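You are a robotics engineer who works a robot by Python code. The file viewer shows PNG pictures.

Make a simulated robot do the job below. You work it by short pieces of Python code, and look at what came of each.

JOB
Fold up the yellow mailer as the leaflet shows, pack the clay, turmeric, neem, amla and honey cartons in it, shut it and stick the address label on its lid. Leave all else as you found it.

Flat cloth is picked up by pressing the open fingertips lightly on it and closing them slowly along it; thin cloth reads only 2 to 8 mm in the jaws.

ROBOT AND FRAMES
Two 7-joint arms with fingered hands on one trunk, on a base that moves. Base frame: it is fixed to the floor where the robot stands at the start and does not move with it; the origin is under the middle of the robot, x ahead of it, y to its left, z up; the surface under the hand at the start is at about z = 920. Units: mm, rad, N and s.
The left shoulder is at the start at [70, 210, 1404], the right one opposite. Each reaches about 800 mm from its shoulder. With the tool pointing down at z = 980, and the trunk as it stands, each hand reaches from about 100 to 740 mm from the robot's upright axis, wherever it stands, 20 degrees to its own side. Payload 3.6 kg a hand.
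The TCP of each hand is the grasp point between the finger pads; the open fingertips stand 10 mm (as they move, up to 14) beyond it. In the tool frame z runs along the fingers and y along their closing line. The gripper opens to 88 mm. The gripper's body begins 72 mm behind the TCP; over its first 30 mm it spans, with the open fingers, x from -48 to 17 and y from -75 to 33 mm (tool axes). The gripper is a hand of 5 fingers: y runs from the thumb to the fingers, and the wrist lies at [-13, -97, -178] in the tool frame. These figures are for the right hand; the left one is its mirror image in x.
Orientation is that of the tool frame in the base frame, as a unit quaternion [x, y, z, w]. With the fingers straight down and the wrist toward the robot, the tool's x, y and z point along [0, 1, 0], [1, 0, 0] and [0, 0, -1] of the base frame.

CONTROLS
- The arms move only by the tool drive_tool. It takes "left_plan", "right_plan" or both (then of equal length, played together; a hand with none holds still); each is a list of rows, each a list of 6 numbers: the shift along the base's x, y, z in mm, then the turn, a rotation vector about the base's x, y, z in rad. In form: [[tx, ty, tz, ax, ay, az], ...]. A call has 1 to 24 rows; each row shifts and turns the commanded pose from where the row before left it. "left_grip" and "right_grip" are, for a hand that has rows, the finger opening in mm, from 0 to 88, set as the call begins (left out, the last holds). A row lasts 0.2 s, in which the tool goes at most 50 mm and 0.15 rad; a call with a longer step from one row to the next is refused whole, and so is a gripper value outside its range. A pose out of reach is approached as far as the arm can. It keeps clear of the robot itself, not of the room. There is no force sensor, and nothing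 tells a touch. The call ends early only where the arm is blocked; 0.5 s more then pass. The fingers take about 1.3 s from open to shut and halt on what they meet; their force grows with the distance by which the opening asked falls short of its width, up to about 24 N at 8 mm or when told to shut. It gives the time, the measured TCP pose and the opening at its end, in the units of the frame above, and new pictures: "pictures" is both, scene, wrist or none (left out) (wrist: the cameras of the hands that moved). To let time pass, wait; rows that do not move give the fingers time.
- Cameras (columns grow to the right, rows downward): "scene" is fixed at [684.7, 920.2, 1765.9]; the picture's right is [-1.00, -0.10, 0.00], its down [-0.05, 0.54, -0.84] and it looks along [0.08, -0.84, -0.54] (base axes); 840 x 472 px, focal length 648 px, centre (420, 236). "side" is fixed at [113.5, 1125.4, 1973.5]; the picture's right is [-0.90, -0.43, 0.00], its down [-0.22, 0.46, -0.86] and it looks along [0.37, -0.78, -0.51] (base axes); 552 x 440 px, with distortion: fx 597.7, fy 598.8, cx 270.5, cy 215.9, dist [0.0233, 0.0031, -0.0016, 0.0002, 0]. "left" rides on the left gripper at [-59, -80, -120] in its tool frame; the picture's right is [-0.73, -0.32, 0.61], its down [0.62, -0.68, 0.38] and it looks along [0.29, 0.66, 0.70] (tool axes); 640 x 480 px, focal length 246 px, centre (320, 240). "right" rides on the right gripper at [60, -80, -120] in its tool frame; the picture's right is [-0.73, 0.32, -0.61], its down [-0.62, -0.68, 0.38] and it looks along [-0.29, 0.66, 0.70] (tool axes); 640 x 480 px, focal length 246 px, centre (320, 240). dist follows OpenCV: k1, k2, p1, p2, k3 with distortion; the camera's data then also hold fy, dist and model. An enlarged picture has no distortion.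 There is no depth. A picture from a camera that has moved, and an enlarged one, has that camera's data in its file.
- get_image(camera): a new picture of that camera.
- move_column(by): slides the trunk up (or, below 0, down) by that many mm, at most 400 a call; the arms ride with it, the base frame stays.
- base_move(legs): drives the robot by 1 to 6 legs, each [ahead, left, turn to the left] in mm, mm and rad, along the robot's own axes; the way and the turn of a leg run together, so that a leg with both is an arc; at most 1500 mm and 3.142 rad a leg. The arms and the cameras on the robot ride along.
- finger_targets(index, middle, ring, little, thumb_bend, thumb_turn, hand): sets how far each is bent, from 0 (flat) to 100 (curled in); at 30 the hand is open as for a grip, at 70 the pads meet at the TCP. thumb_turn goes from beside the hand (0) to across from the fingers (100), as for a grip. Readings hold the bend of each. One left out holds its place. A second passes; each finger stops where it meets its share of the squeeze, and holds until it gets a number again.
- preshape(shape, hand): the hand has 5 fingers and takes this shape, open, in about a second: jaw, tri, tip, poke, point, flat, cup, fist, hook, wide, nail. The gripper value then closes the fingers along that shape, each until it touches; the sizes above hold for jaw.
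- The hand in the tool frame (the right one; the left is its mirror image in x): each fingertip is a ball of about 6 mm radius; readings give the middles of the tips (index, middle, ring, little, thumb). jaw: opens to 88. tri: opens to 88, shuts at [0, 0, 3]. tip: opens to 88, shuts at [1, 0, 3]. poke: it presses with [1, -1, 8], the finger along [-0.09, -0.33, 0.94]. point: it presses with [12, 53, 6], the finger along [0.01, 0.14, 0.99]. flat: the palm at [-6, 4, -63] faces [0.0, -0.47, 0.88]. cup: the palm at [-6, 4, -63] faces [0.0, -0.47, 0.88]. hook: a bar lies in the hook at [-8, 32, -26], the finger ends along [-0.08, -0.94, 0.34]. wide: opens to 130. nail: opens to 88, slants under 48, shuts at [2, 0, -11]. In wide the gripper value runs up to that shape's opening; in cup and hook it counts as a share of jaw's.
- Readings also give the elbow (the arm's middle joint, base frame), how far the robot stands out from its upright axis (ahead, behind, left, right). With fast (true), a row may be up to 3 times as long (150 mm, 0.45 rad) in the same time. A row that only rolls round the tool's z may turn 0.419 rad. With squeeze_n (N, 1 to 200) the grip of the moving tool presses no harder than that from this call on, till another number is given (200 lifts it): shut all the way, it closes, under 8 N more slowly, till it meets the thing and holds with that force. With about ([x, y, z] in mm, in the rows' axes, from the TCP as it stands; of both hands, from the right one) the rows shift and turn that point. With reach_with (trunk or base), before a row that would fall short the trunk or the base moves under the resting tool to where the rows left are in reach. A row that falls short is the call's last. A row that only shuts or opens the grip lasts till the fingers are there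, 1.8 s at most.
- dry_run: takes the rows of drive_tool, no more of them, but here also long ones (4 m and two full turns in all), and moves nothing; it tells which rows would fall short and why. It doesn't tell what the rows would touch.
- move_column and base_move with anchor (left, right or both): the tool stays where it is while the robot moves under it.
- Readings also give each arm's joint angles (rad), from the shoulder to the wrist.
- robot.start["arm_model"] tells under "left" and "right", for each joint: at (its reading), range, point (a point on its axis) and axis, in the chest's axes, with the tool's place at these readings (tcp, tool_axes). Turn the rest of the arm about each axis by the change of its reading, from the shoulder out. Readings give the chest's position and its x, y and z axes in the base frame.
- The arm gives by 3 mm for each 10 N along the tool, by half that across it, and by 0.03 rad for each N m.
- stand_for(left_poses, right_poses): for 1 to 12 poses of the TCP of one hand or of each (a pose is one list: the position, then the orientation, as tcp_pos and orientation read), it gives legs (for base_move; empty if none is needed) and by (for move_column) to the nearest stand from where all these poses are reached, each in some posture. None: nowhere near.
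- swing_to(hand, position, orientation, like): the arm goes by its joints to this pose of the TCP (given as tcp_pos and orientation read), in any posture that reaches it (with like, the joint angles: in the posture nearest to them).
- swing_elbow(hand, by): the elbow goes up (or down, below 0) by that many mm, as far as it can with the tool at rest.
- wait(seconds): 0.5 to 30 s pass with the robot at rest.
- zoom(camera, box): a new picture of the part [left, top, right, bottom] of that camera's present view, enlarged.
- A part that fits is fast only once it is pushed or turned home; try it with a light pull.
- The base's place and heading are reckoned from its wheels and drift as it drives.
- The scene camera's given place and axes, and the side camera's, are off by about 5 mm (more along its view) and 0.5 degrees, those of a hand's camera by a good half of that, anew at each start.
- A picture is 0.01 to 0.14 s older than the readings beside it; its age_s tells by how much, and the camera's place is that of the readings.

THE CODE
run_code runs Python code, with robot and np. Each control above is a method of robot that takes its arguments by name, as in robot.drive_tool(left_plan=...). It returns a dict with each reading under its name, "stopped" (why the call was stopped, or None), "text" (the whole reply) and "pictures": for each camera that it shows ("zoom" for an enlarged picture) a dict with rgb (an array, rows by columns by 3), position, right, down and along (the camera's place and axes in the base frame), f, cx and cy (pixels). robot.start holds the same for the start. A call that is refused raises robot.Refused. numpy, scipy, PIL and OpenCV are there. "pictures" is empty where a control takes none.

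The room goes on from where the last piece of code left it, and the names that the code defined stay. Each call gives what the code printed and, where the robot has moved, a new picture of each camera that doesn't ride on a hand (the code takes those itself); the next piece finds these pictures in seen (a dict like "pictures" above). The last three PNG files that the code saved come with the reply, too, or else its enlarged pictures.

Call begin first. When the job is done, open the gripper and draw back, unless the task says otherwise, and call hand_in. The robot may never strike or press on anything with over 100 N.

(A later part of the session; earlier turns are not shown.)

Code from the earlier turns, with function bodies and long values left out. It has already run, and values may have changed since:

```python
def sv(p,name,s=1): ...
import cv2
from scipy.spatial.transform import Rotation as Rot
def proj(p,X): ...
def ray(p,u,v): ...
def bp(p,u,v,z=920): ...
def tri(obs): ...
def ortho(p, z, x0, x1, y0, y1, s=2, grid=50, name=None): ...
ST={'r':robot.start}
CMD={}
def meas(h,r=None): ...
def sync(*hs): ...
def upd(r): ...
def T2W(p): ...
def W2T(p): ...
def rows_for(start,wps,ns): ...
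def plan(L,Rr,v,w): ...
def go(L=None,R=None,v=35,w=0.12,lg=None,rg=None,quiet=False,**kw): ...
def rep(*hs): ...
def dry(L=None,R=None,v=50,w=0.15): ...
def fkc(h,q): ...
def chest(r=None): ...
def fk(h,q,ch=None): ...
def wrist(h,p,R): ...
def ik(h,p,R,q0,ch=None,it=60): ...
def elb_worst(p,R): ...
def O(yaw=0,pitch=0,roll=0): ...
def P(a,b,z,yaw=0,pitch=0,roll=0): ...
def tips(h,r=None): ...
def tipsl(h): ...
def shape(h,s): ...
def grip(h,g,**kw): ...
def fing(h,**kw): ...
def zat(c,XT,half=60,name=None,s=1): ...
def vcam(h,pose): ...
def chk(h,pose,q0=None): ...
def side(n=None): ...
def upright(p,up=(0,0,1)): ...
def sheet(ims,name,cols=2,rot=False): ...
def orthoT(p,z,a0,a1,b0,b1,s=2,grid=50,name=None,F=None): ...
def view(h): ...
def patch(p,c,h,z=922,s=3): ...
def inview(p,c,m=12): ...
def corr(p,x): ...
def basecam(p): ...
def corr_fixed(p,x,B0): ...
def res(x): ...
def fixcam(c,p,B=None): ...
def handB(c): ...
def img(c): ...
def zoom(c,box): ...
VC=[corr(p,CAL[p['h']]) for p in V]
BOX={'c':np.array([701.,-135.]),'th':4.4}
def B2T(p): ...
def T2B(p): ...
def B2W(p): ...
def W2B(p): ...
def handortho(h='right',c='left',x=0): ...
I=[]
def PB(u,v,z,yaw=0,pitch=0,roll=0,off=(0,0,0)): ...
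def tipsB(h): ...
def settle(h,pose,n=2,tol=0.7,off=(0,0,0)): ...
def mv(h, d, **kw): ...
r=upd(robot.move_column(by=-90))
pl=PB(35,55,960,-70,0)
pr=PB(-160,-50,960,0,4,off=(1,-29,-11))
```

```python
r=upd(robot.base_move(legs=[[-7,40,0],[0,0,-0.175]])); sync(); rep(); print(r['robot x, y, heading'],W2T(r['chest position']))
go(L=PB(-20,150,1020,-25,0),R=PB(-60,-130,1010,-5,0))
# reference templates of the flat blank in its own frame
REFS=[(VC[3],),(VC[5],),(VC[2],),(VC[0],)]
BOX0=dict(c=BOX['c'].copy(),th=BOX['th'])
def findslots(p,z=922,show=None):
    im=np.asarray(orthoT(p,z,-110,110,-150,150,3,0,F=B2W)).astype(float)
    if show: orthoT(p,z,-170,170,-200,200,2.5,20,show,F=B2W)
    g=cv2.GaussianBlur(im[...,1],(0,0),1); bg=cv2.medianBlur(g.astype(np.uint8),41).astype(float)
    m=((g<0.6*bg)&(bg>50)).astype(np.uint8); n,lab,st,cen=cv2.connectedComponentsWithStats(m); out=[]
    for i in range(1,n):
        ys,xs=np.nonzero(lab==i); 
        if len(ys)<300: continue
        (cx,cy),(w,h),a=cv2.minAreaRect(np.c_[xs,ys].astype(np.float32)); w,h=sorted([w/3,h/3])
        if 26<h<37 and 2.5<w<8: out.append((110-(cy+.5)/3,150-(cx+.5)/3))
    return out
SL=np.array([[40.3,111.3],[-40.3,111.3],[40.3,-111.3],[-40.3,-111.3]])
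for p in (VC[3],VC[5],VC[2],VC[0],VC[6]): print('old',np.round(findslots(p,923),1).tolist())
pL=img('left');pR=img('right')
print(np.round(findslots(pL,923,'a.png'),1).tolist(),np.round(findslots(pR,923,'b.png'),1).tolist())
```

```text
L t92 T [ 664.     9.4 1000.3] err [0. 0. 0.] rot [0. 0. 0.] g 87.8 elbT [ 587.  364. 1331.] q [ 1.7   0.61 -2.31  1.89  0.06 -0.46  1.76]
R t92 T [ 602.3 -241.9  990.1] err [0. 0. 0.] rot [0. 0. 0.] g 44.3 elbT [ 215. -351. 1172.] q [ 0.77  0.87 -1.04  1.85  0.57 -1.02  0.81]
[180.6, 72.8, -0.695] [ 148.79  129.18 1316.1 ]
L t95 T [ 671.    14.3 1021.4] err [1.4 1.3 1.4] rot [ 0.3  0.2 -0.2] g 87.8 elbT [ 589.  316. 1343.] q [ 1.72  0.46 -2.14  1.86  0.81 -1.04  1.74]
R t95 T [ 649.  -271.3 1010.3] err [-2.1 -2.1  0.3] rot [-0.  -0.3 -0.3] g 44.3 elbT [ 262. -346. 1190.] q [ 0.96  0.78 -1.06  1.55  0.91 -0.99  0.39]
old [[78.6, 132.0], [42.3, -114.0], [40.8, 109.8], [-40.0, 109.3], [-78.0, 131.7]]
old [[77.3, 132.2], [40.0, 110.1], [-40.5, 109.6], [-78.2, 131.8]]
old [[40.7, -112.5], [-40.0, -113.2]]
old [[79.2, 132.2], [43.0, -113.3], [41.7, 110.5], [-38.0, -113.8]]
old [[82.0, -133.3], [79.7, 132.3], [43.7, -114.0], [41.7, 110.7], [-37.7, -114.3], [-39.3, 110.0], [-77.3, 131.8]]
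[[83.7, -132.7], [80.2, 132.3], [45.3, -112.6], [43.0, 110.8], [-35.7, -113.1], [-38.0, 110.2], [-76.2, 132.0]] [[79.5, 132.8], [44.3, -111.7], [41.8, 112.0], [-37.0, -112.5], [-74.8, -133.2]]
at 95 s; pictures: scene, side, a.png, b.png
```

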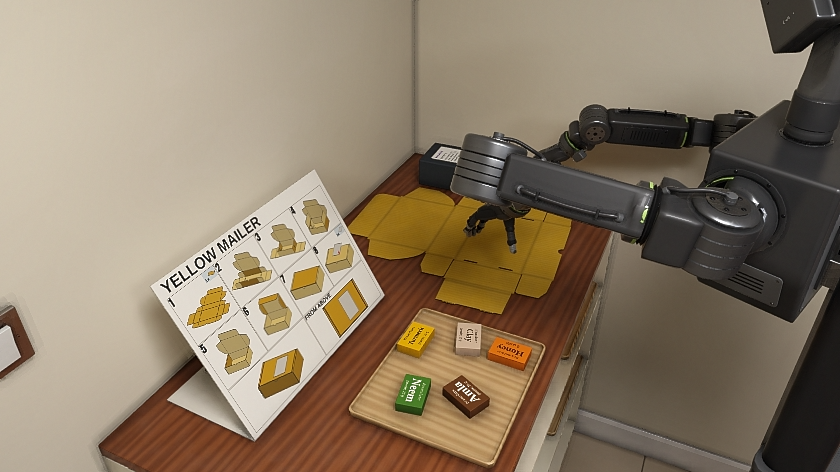

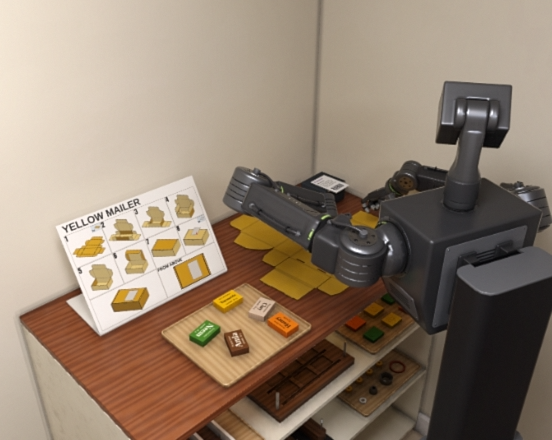

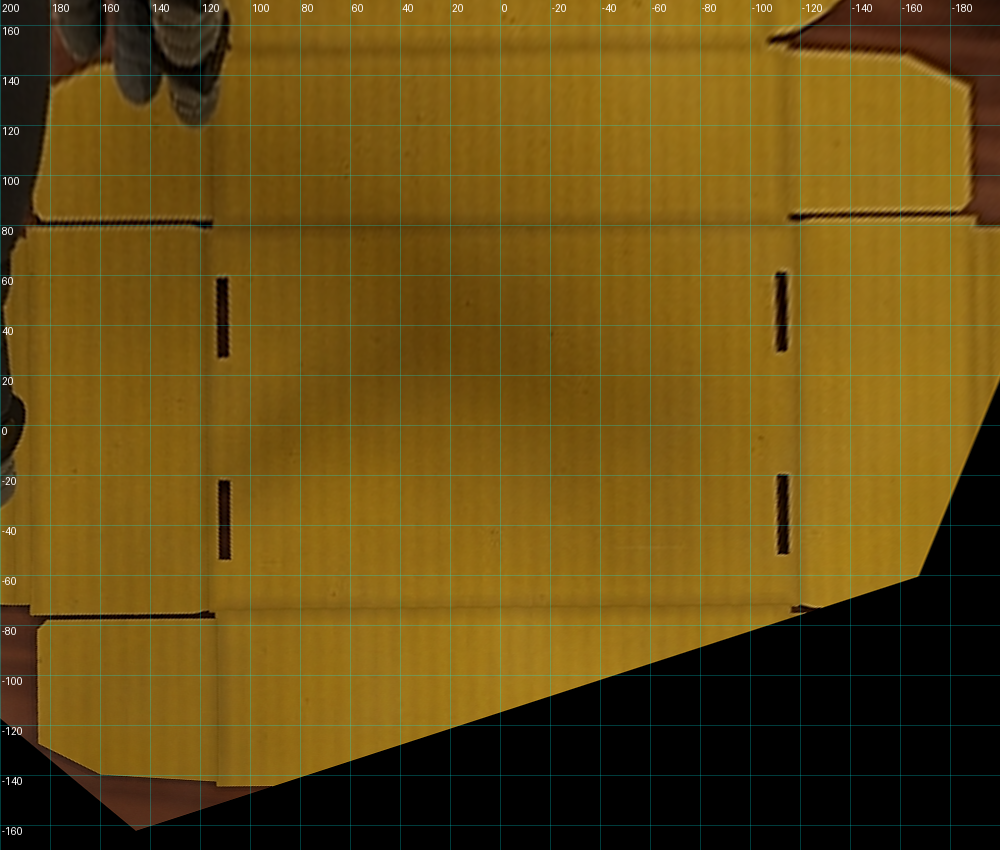

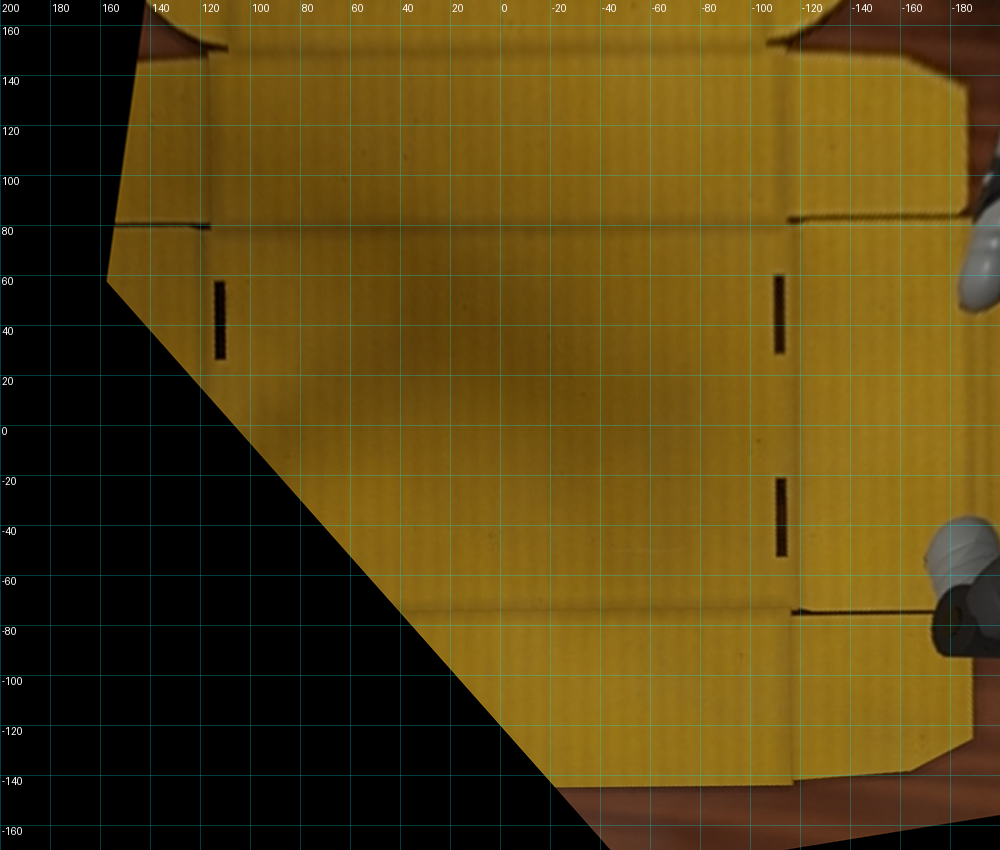

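```python
def fitbox(ps,z=923,apply=True,tol=15):
    A=[];Bm=[]
    for p in ps:
        for s in findslots(p,z):
            d=np.linalg.norm(SL-np.array(s),axis=1); j=d.argmin()
            if d[j]<tol: A.append(SL[j]);Bm.append(s)
    return fitpts(A,Bm,apply)
def fitpts(A,Bm,apply=True):
    A=np.array(A,float);Bm=np.array(Bm,float)
    if len(A)<2: print('too few',Bm); return
    a=A-A.mean(0);b=Bm-Bm.mean(0); th=np.arctan2((a[:,0]*b[:,1]-a[:,1]*b[:,0]).sum(),(a*b).sum())
    Rm=np.array([[np.cos(th),-np.sin(th)],[np.sin(th),np.cos(th)]]); t=Bm.mean(0)-Rm@A.mean(0)
    print('n',len(A),'shift',t.round(1),'turn %.2f'%np.degrees(th),'res',np.abs(A@Rm.T+t-Bm).max().round(1))
    if apply:
        BOX['c']=B2T([t[0],t[1],0])[:2]; BOX['th']+=np.degrees(th); print(BOX)
fitbox([pL,pR])
NT=(1,-29,-11)
go(R=PB(-165,-55,960,0,4,off=NT))
go(L=PB(35,55,965,-70,0))
go(L=PB(35,55,938,-70,0)); settle('left',PB(35,55,938,-70,0))
for i in range(6):
    mv('left',[0,0,-2],quiet=True); print(CMD['left'][0][2].round(1),meas('left')[0][2],tipsB('left')[:,2],ST['r']['left_bend'])
print(tipsB('left')); print(tipsB('right'))
sv(img('left'),'a.png',1.5); sv(img('right'),'b.png',1.5)
```

```text
n 7 shift [ 3.2 -0.9] turn 0.55 res 1.2
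{'c': array([ 704.26, -135.61]), 'th': np.float64(4.952479235139047)}
R t96 T [ 574.9 -204.6  950.2] err [ 0.6 -1.5 -0.8] rot [-0.2  0.1  0.2] g 44.3 elbT [ 200. -349. 1162.] q [ 0.69  0.89 -1.08  1.88  0.63 -0.86  0.59]
L t98 T [737.9 -81.3 962.9] err [ 3.5 -3.5 -2.1] rot [ 0.1  0.3 -0. ] g 87.8 elbT [ 582.  243. 1276.] q [ 1.48  0.23 -2.06  1.09  1.67 -0.44  0.1 ]
L t99 T [736.4 -79.1 937.9] err [ 2.  -1.3 -0.1] rot [ 0.1  0.4 -0. ] g 87.8 elbT [ 578.  242. 1255.] q [ 1.42  0.21 -2.05  1.03  1.67 -0.42  0.06]
935.9 935.9 [933.41 933.06 935.1  951.45 934.51] [30.0, 30.0, 30.0, 30.0, 30.0, 97.0]
933.9 933.3 [930.72 930.36 932.4  948.76 932.01] [30.0, 30.0, 30.0, 30.0, 30.0, 97.0]
931.9 931.8 [929.31 928.96 931.   947.35 930.41] [30.0, 30.0, 30.0, 30.0, 30.0, 97.0]
929.9 931.4 [929.21 928.86 930.89 947.23 929.71] [30.0, 30.0, 30.0, 30.0, 30.0, 97.0]
927.9 930.5 [928.8  928.48 930.53 946.87 928.3 ] [30.0, 30.0, 30.0, 30.0, 30.0, 97.0]
925.9 930.9 [929.49 929.2  931.27 947.62 928.4 ] [30.0, 30.0, 30.0, 30.0, 30.0, 97.0]
[[ 43.86   6.99 929.49]
 [ 57.57  11.12 929.2 ]
 [ 71.07  17.02 931.27]
 [ 82.71  23.09 947.62]
 [ 15.53 102.77 928.4 ]]
[[-108.38  -56.    964.48]
 [-142.09  -63.53  992.54]
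 [-146.79  -77.62  998.27]
 [-147.06  -87.71 1003.68]
 [-166.38  -55.71  961.08]]
at 104 s; pictures: scene, side, a.png, b.png
```

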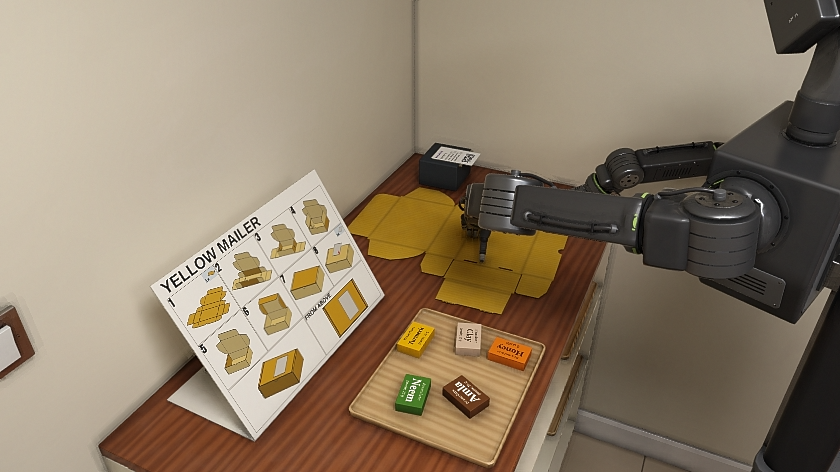

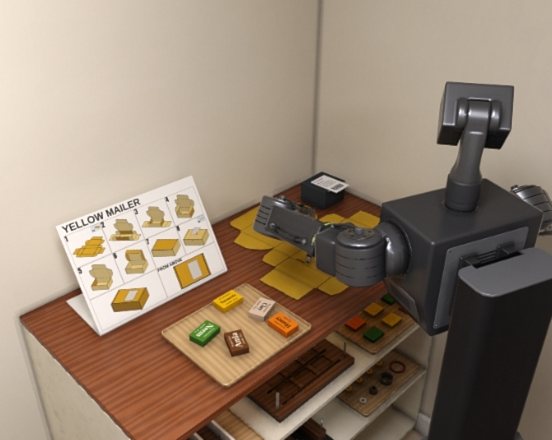

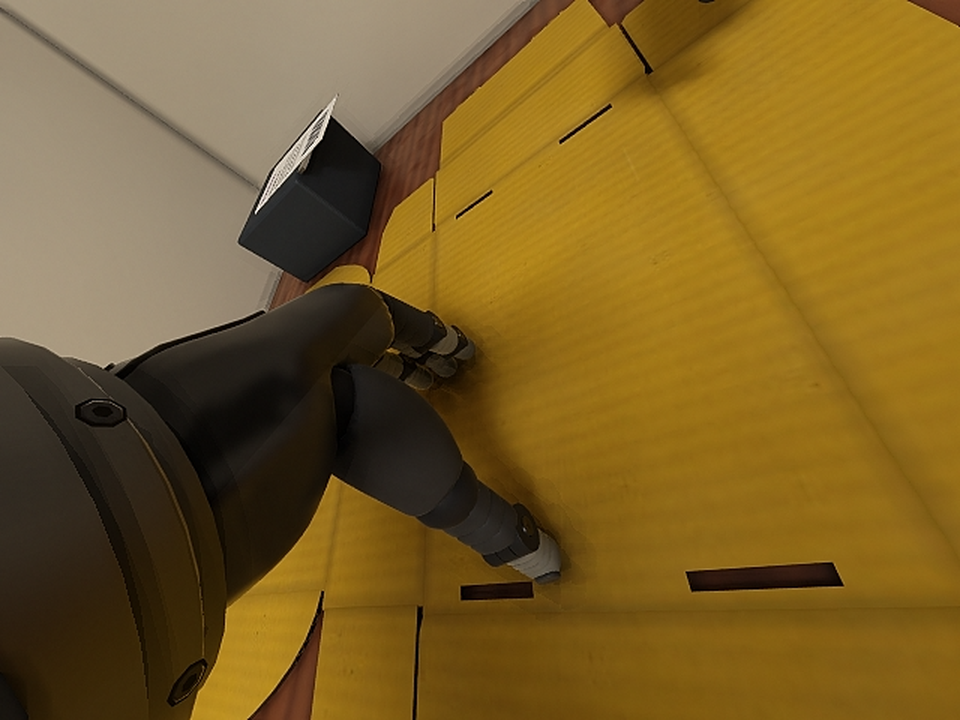

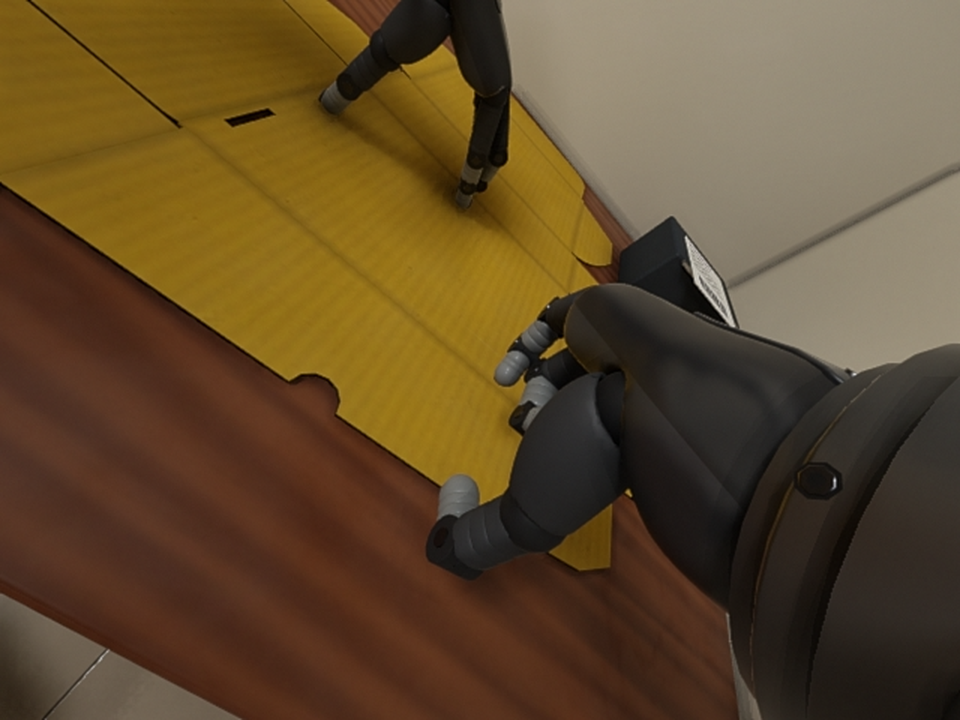

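```python
mv('left',[0,0,1],quiet=True)
ps=PB(-160,-55,934,0,6,off=NT); go(R=ps); settle('right',ps)
for i in range(6):
    mv('right',[0,0,-1.5],quiet=True); print(CMD['right'][0][2].round(1),meas('right')[0][2],tipsB('right')[[0,4]].ravel())
ims=[zat('right',B2T([-150,-55,925]),60)]
for i in range(3):
    mv('right',[4,0,0],quiet=True); print(W2B(CMD['right'][0]),W2B(meas('right')[0]),tipsB('right')[[0,4]].ravel())
    ims.append(zat('right',B2T([-150,-55,925]),60))
sheet(ims,'a.png')
```

```text
R t105 T [ 579.6 -203.6  926. ] err [ 0.  -1.  -0.1] rot [ 0.1 -0.  -0.1] g 44.3 elbT [ 202. -342. 1152.] q [ 0.65  0.87 -1.11  1.8   0.56 -0.76  0.61]
925.2 926.3 [-101.36  -55.02  939.3  -159.2   -54.63  933.8 ]
923.7 923.5 [-101.43  -53.59  936.5  -159.27  -53.2   931.  ]
922.2 923.0 [-101.4   -55.24  936.   -159.24  -54.84  930.5 ]
920.7 920.8 [-101.47  -54.06  933.76 -159.33  -53.82  928.34]
919.2 919.6 [-101.32  -54.64  932.56 -158.84  -55.91  927.88]
917.7 919.4 [-101.32  -54.39  932.4  -158.84  -55.5   927.63]
[-125.41  -53.84  917.67] [-126.49  -56.47  919.8 ] [ -98.54  -56.05  932.68 -158.34  -56.65  926.63]
[-121.41  -53.84  917.67] [-122.76  -55.67  918.3 ] [ -94.84  -55.24  931.23 -153.8   -56.55  926.77]
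[-117.41  -53.84  917.67] [-120.74  -55.13  920.2 ] [ -92.8   -54.63  933.09 -152.71  -55.14  928.21]
at 112 s; pictures: scene, side, a.png
```

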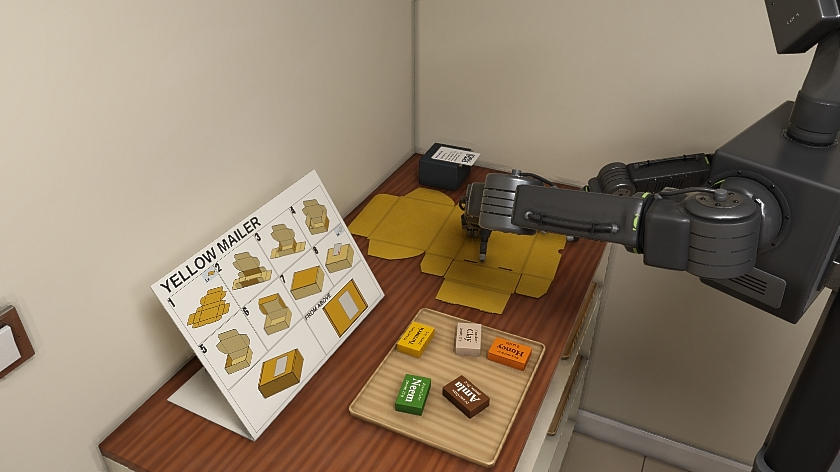

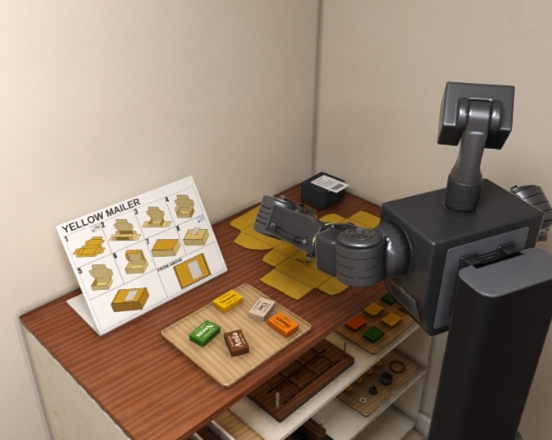

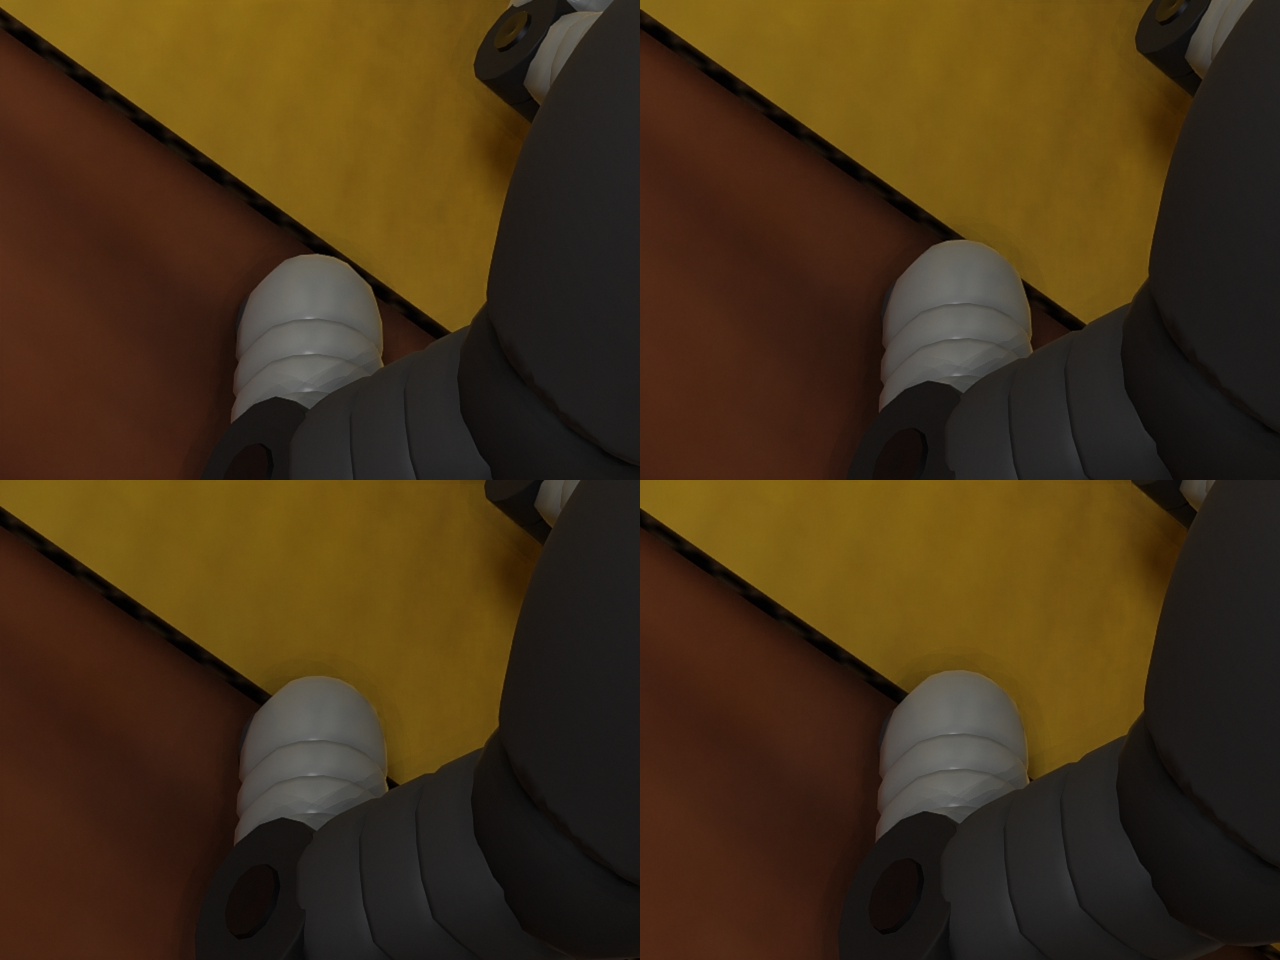

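```python
ims=[]
for d in ([0,0,4],[0.5,0,4],[1,0,5],[1.5,0,5]):
    mv('right',d,quiet=True); print(W2B(CMD['right'][0]),W2B(meas('right')[0]),tipsB('right')[[0,4]].ravel())
    ims.append(zat('right',B2T([-150,-35,925]),100))
sheet(ims,'a.png'); sv(img('left'),'b.png',1.5)
```

```text
[-117.41  -53.84  921.67] [-118.46  -56.28  921.9 ] [ -90.54  -55.77  934.83 -149.19  -56.63  929.39]
[-116.91  -53.84  925.67] [-118.69  -56.96  923.7 ] [ -90.78  -56.55  936.66 -148.33  -56.55  931.27]
[-115.91  -53.84  930.67] [-116.36  -55.61  930.4 ] [ -88.45  -55.2   943.36 -146.    -55.2   937.97]
[-114.41  -53.84  935.67] [-115.    -55.66  936.5 ] [ -87.1   -55.16  949.46 -144.65  -55.33  944.07]
at 115 s; pictures: scene, side, a.png, b.png
```

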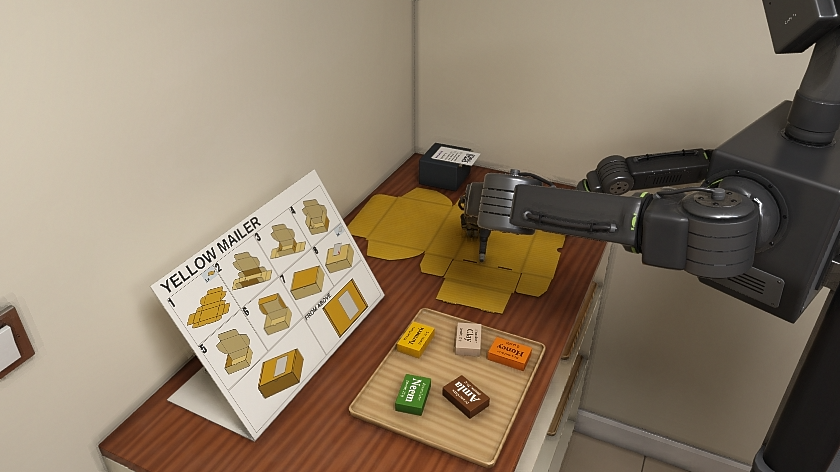

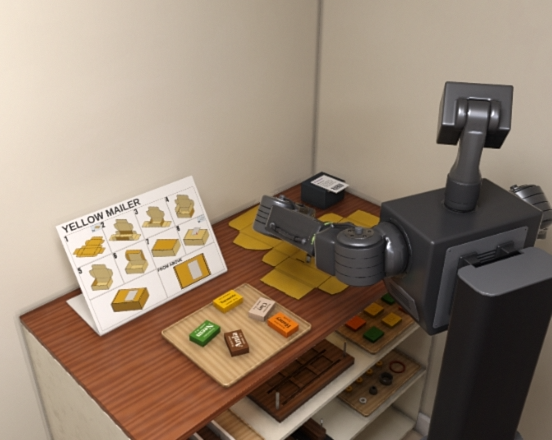

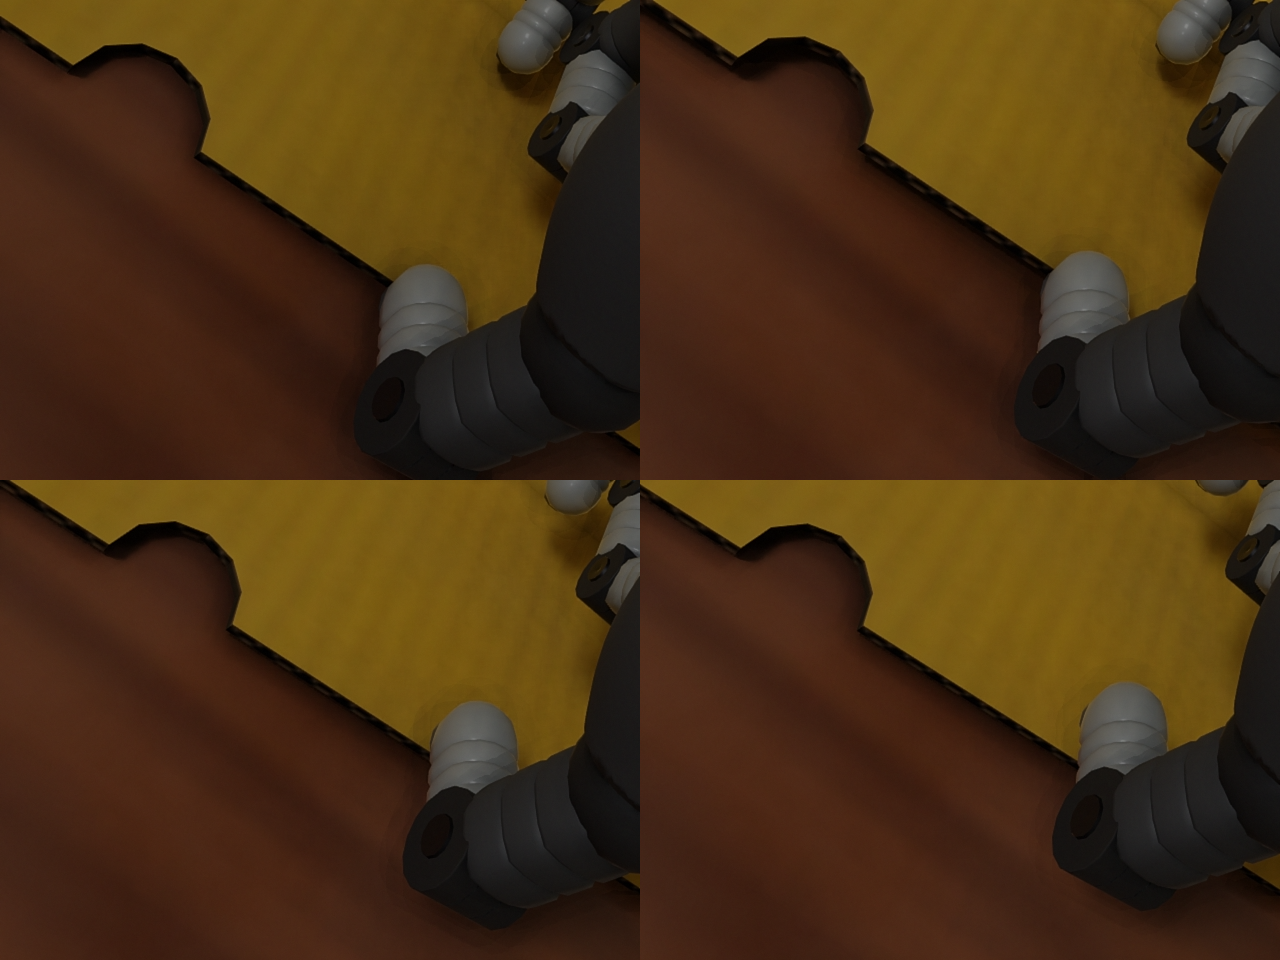

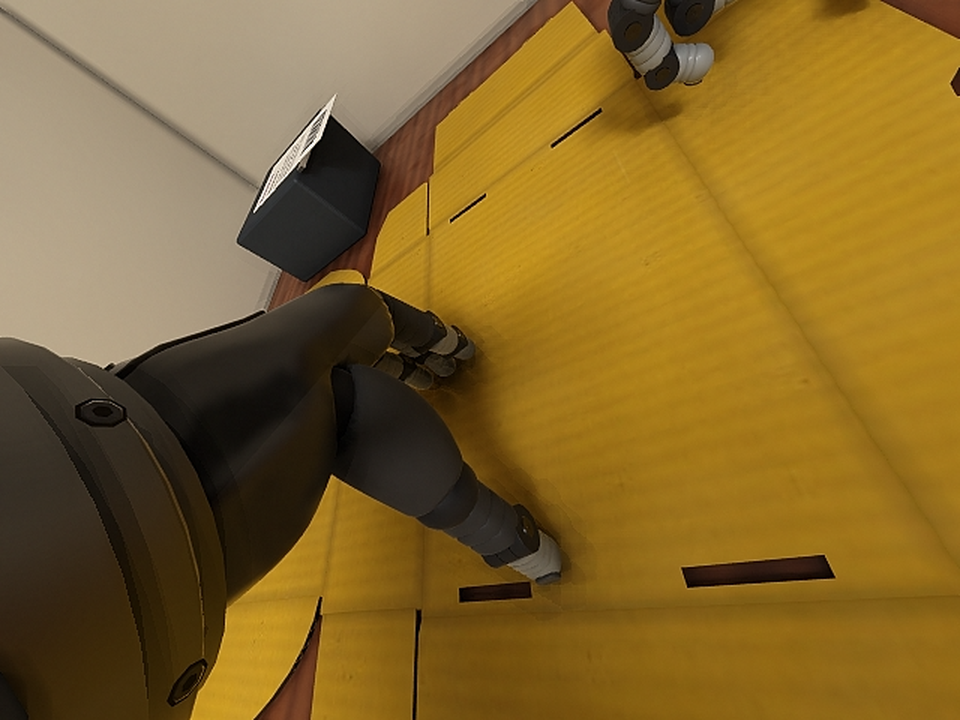

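```python
mv('right',[-15,0,0],quiet=True)
mv('left',[0,0,12],quiet=True)
fitbox([img('left'),img('right')])
ps=PB(30,45,938,-70,-1.5); go(L=ps); settle('left',ps)
mv('left',[0,0,-12.5],v=5); print(tipsB('left')[:,2])
fitbox([img('left'),img('right')])
ps=PB(-157,-25,933,0,6,off=NT); go(R=ps); settle('right',ps)
mv('right',[0,0,-6.5],v=3); print(tipsB('right')[[0,4]].ravel())
ims=[zat('right',B2T([-140,-15,925]),100)]
grip('right',0,squeeze_n=6); r=upd(robot.wait(seconds=1)); print(r['right_grip_width'],tipsB('right')[[0,4]].ravel(),r['right_bend'])
ims.append(zat('right',B2T([-140,-15,925]),100))
for d in ([0,0,5],[0,0,6]):
    mv('right',d,v=3,quiet=True); print(ST['r']['right_grip_width'],tipsB('right')[[0,4]].ravel())
    ims.append(zat('right',B2T([-140,-15,925]),100))
sheet(ims,'a.png'); sv(img('left'),'b.png',1.5)
```

```text
n 4 shift [ 1.8 -0.7] turn 1.38 res 1.2
{'c': array([ 706.08, -136.11]), 'th': np.float64(6.336232736145019)}
L t118 T [732.5 -89.9 937.2] err [ 1.6 -1.8 -0.8] rot [ 0.1  0.4 -0. ] g 88.2 elbT [ 575.  225. 1260.] q [ 1.43  0.16 -2.07  0.99  1.68 -0.44  0.12]
L t120 T [730.6 -88.4 931.8] err [ 1.6 -1.7  6.6] rot [-0.8 -0.4  0.1] g 86.6 elbT [ 575.  226. 1253.] q [ 1.41  0.16 -2.08  0.99  1.65 -0.4   0.13]
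[928.9  929.31 930.72 947.14 930.8 ]
n 5 shift [ 0.  -0.3] turn -0.23 res 1.5
{'c': array([ 706.15, -136.37]), 'th': np.float64(6.110418687557991)}
R t121 T [ 582.  -175.5  923.4] err [-0.6  0.2 -1.7] rot [-0.3 -0.3 -0.1] g 45.7 elbT [ 211. -330. 1135.] q [ 0.64  0.8  -1.1   1.82  0.49 -0.81  0.64]
R t124 T [ 580.2 -177.   919.8] err [-0.6 -1.   1.8] rot [-0.3 -0.2 -0.1] g 45.1 elbT [ 207. -330. 1136.] q [ 0.62  0.8  -1.1   1.81  0.48 -0.8   0.64]
[-101.67  -26.51  932.86 -159.2   -26.52  927.26]
0.0 [-134.39  -24.77  930.59 -147.39  -26.67  926.18] [78.0, 98.0, 99.0, 100.0, 50.0, 100.0]
0.0 [-133.72  -25.53  934.6  -146.33  -26.99  930.15]
0.0 [-133.54  -25.9   940.7  -146.14  -27.4   936.25]
at 128 s; pictures: scene, side, a.png, b.png
```

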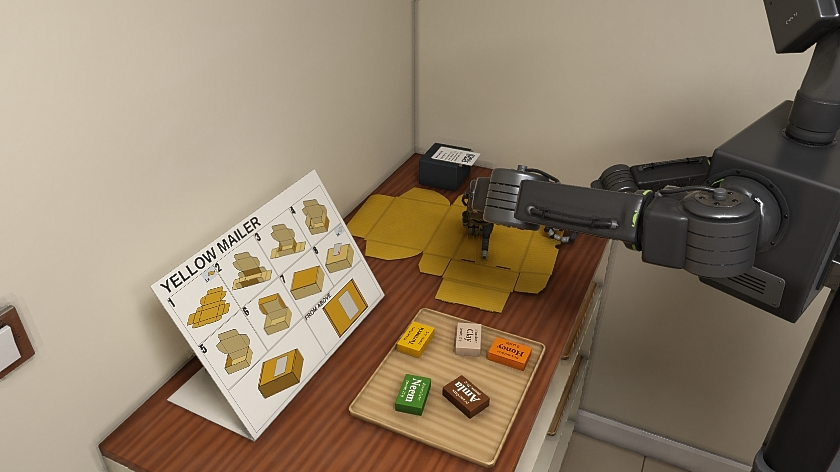

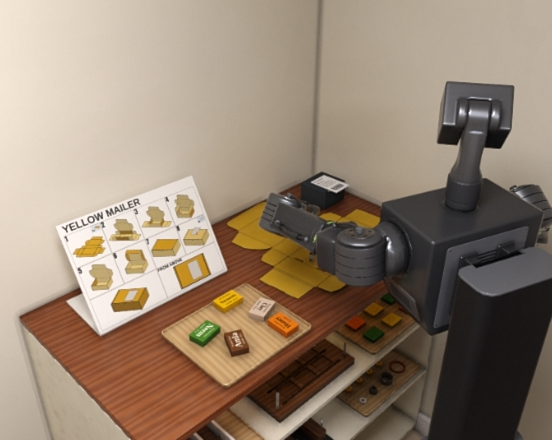

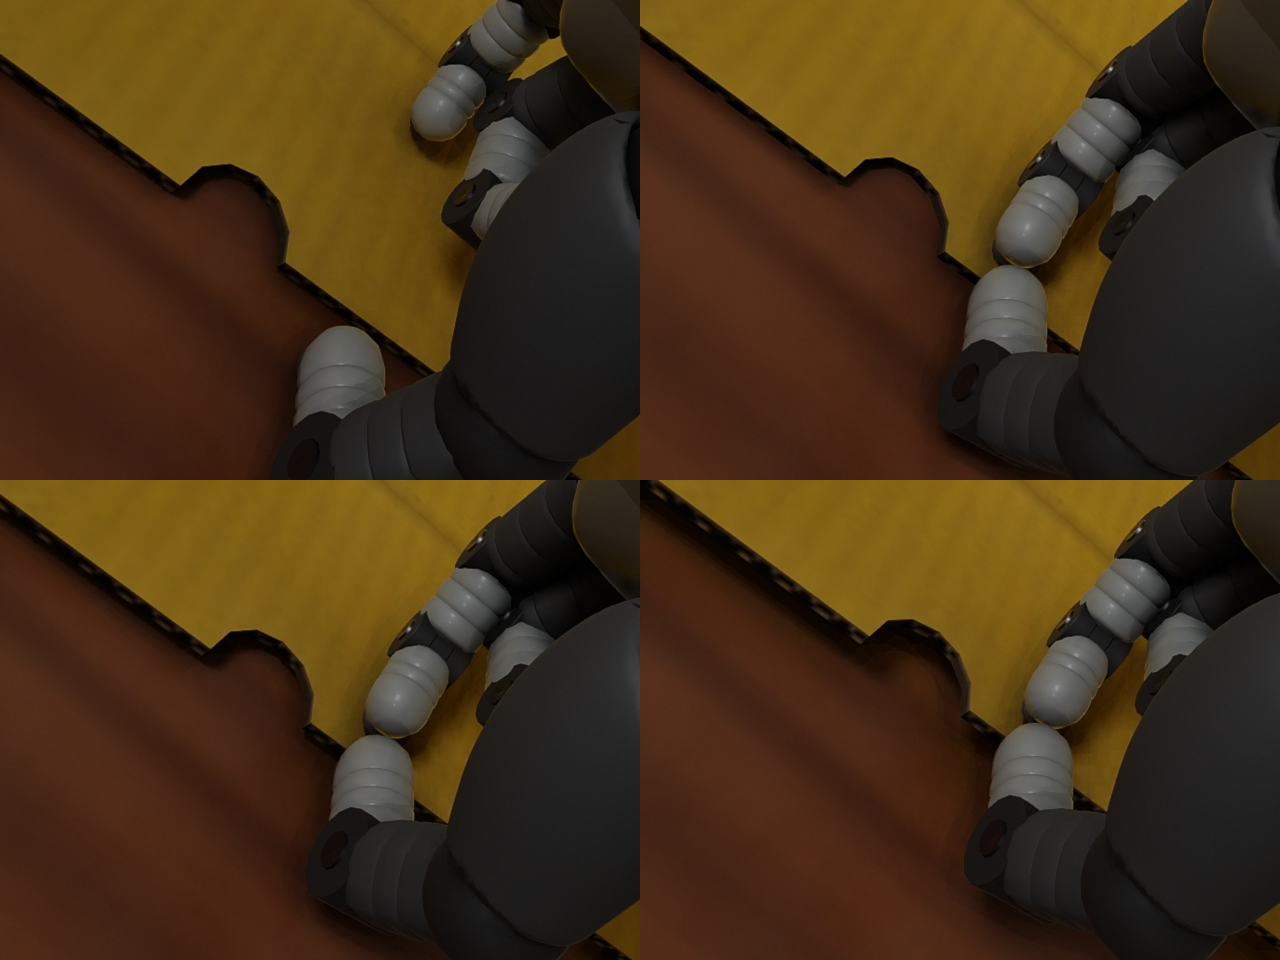

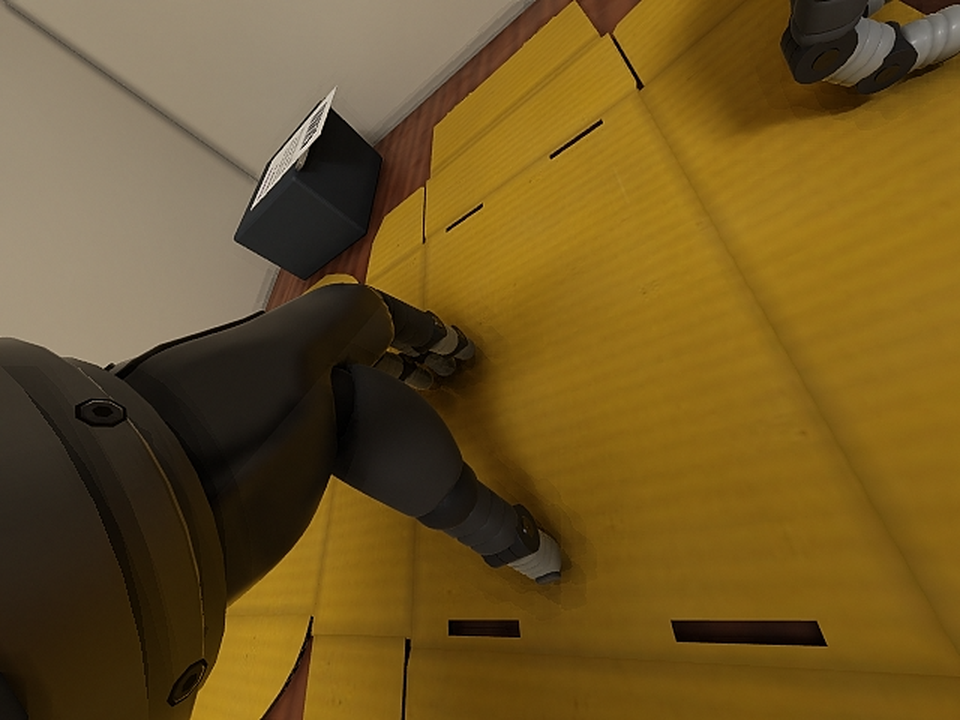

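```python
fitbox([img('left')])
t=tipsB('right')[4]; print(t)
HU,HZ=-77,922
r0=np.hypot(t[0]-HU,t[2]-HZ); a0=np.degrees(np.arctan2(t[2]-HZ,HU-t[0])); print(r0,a0)
def arcd(r0,a0,r1,a1): 
    return np.array([-(r1*np.cos(np.radians(a1))-r0*np.cos(np.radians(a0))),0,r1*np.sin(np.radians(a1))-r0*np.sin(np.radians(a0))])
ims=[];pr=(r0,a0)
for rr_,aa in ((r0-.5,20),(r0-1,28),(r0-1.5,36),(r0-2,44)):
    mv('right',arcd(*pr,rr_,aa),v=4,quiet=True); pr=(rr_,aa); print(ST['r']['right_grip_width'],tipsB('right')[[0,4]].ravel())
    ims.append(zat('right',tips('right')[4]+[0,15,0],100))
sheet(ims,'a.png'); sv(img('left'),'b.png',1.5)
```

```text
n 4 shift [ 6.1 -0.8] turn 0.38 res 0.5
{'c': array([ 712.29, -136.56]), 'th': np.float64(6.492374720756403)}
[-152.4   -25.54  936.25]
76.73279435087896 10.701610131365515
0.0 [-137.08  -23.17  952.41 -151.13  -24.74  947.14]
0.0 [-128.7   -21.5   962.99 -138.41  -23.12  961.56]
0.0 [-123.59  -24.41  970.71 -132.76  -25.22  970.85]
0.0 [-116.8   -22.67  979.51 -125.98  -23.49  979.65]
at 134 s; pictures: scene, side, a.png, b.png
```

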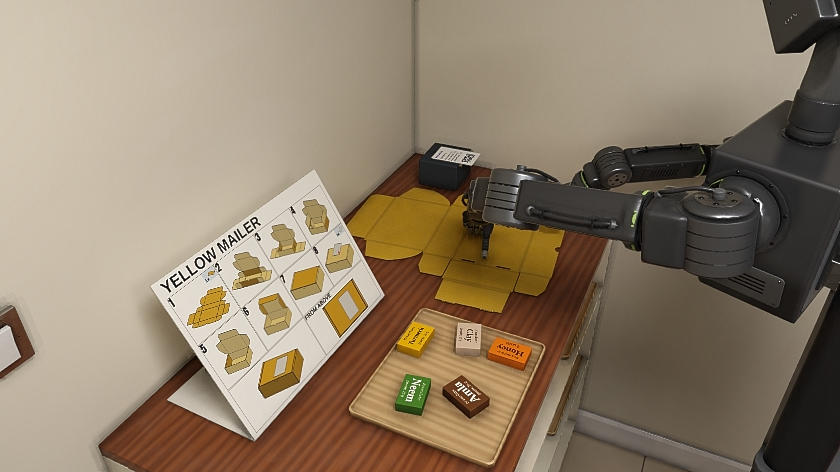

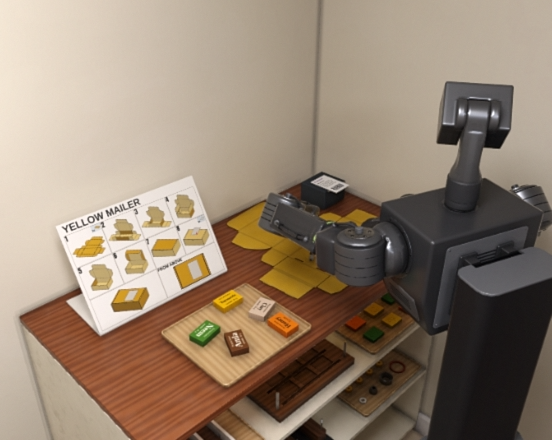

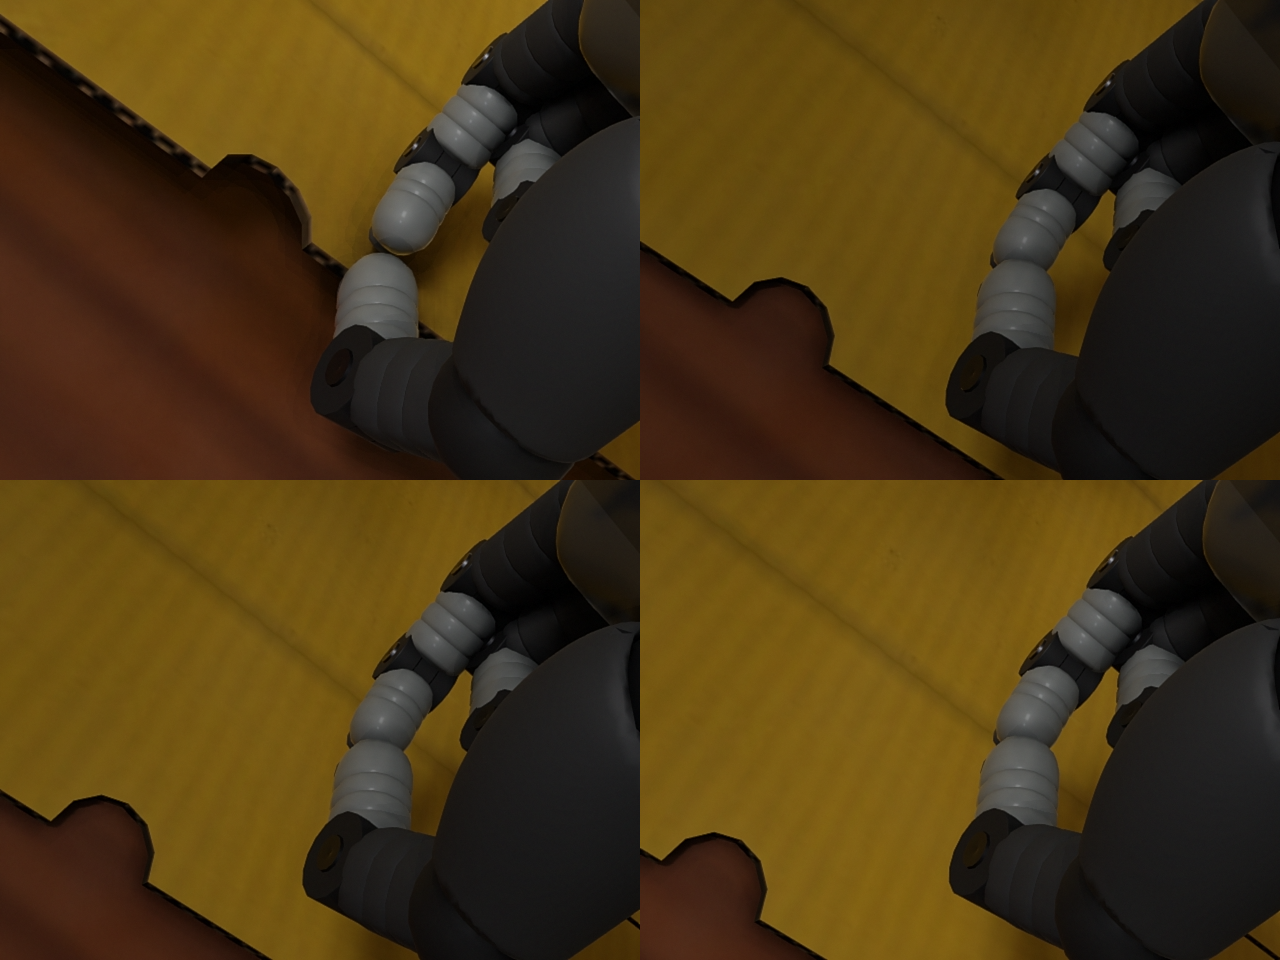

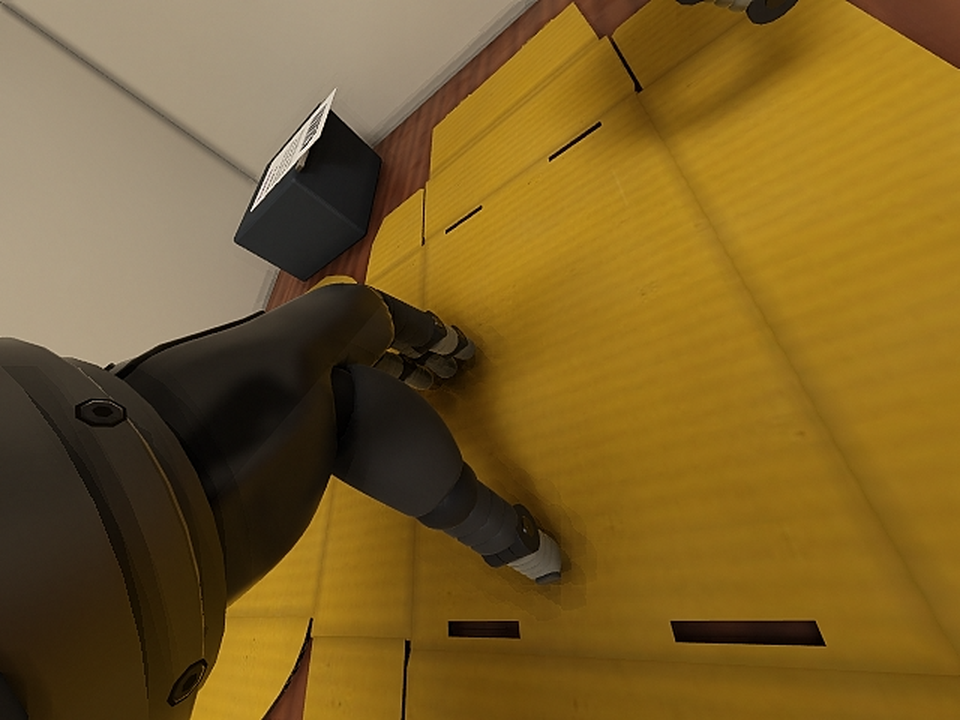

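```python
grip('right',46,squeeze_n=200)
go(R=P(600,-260,1010,0,10))
mv('left',[0,0,3],quiet=True)
print(tipsB('left'))
def carry(h,newc,newth,pose=None):
    p,R=pose or CMD[h]; loc=W2B(p); dth=newth-BOX['th']
    q=Rot.from_euler('z',newth,degrees=True).apply(loc); q[:2]+=newc
    return (T2W(q),Rot.from_euler('z',dth,degrees=True)*R)
t1=carry('left',np.array([660,-122.]),3)
go(L=t1,v=10); BOX['c']=np.array([660,-122.]);BOX['th']=3
fitbox([img('left')])
pr_=img('right'); orthoT(pr_,920,430,800,-400,150,2,name='a.png')
```

```text
R t137 T [ 599.2 -261.3 1011. ] err [-0.8 -1.3  1. ] rot [-0.3  0.1 -0.1] g 45.9 elbT [ 194. -363. 1188.] q [ 0.76  0.98 -1.01  1.85  0.71 -0.82  0.58]
[[ 36.57  -3.93 929.  ]
 [ 50.6   -0.65 928.39]
 [ 63.81   6.03 930.82]
 [ 75.59  11.65 947.23]
 [  8.33  91.87 930.7 ]]
L t139 T [682.4 -75.2 933.8] err [ 2.6 -1.9  5.6] rot [-1.1 -0.4  0.4] g 86.8 elbT [ 583.  259. 1263.] q [ 1.44  0.27 -2.07  1.3   1.24 -0.42  0.51]
too few [[-34.52 110.68]]
at 139 s; pictures: scene, side, a.png
```

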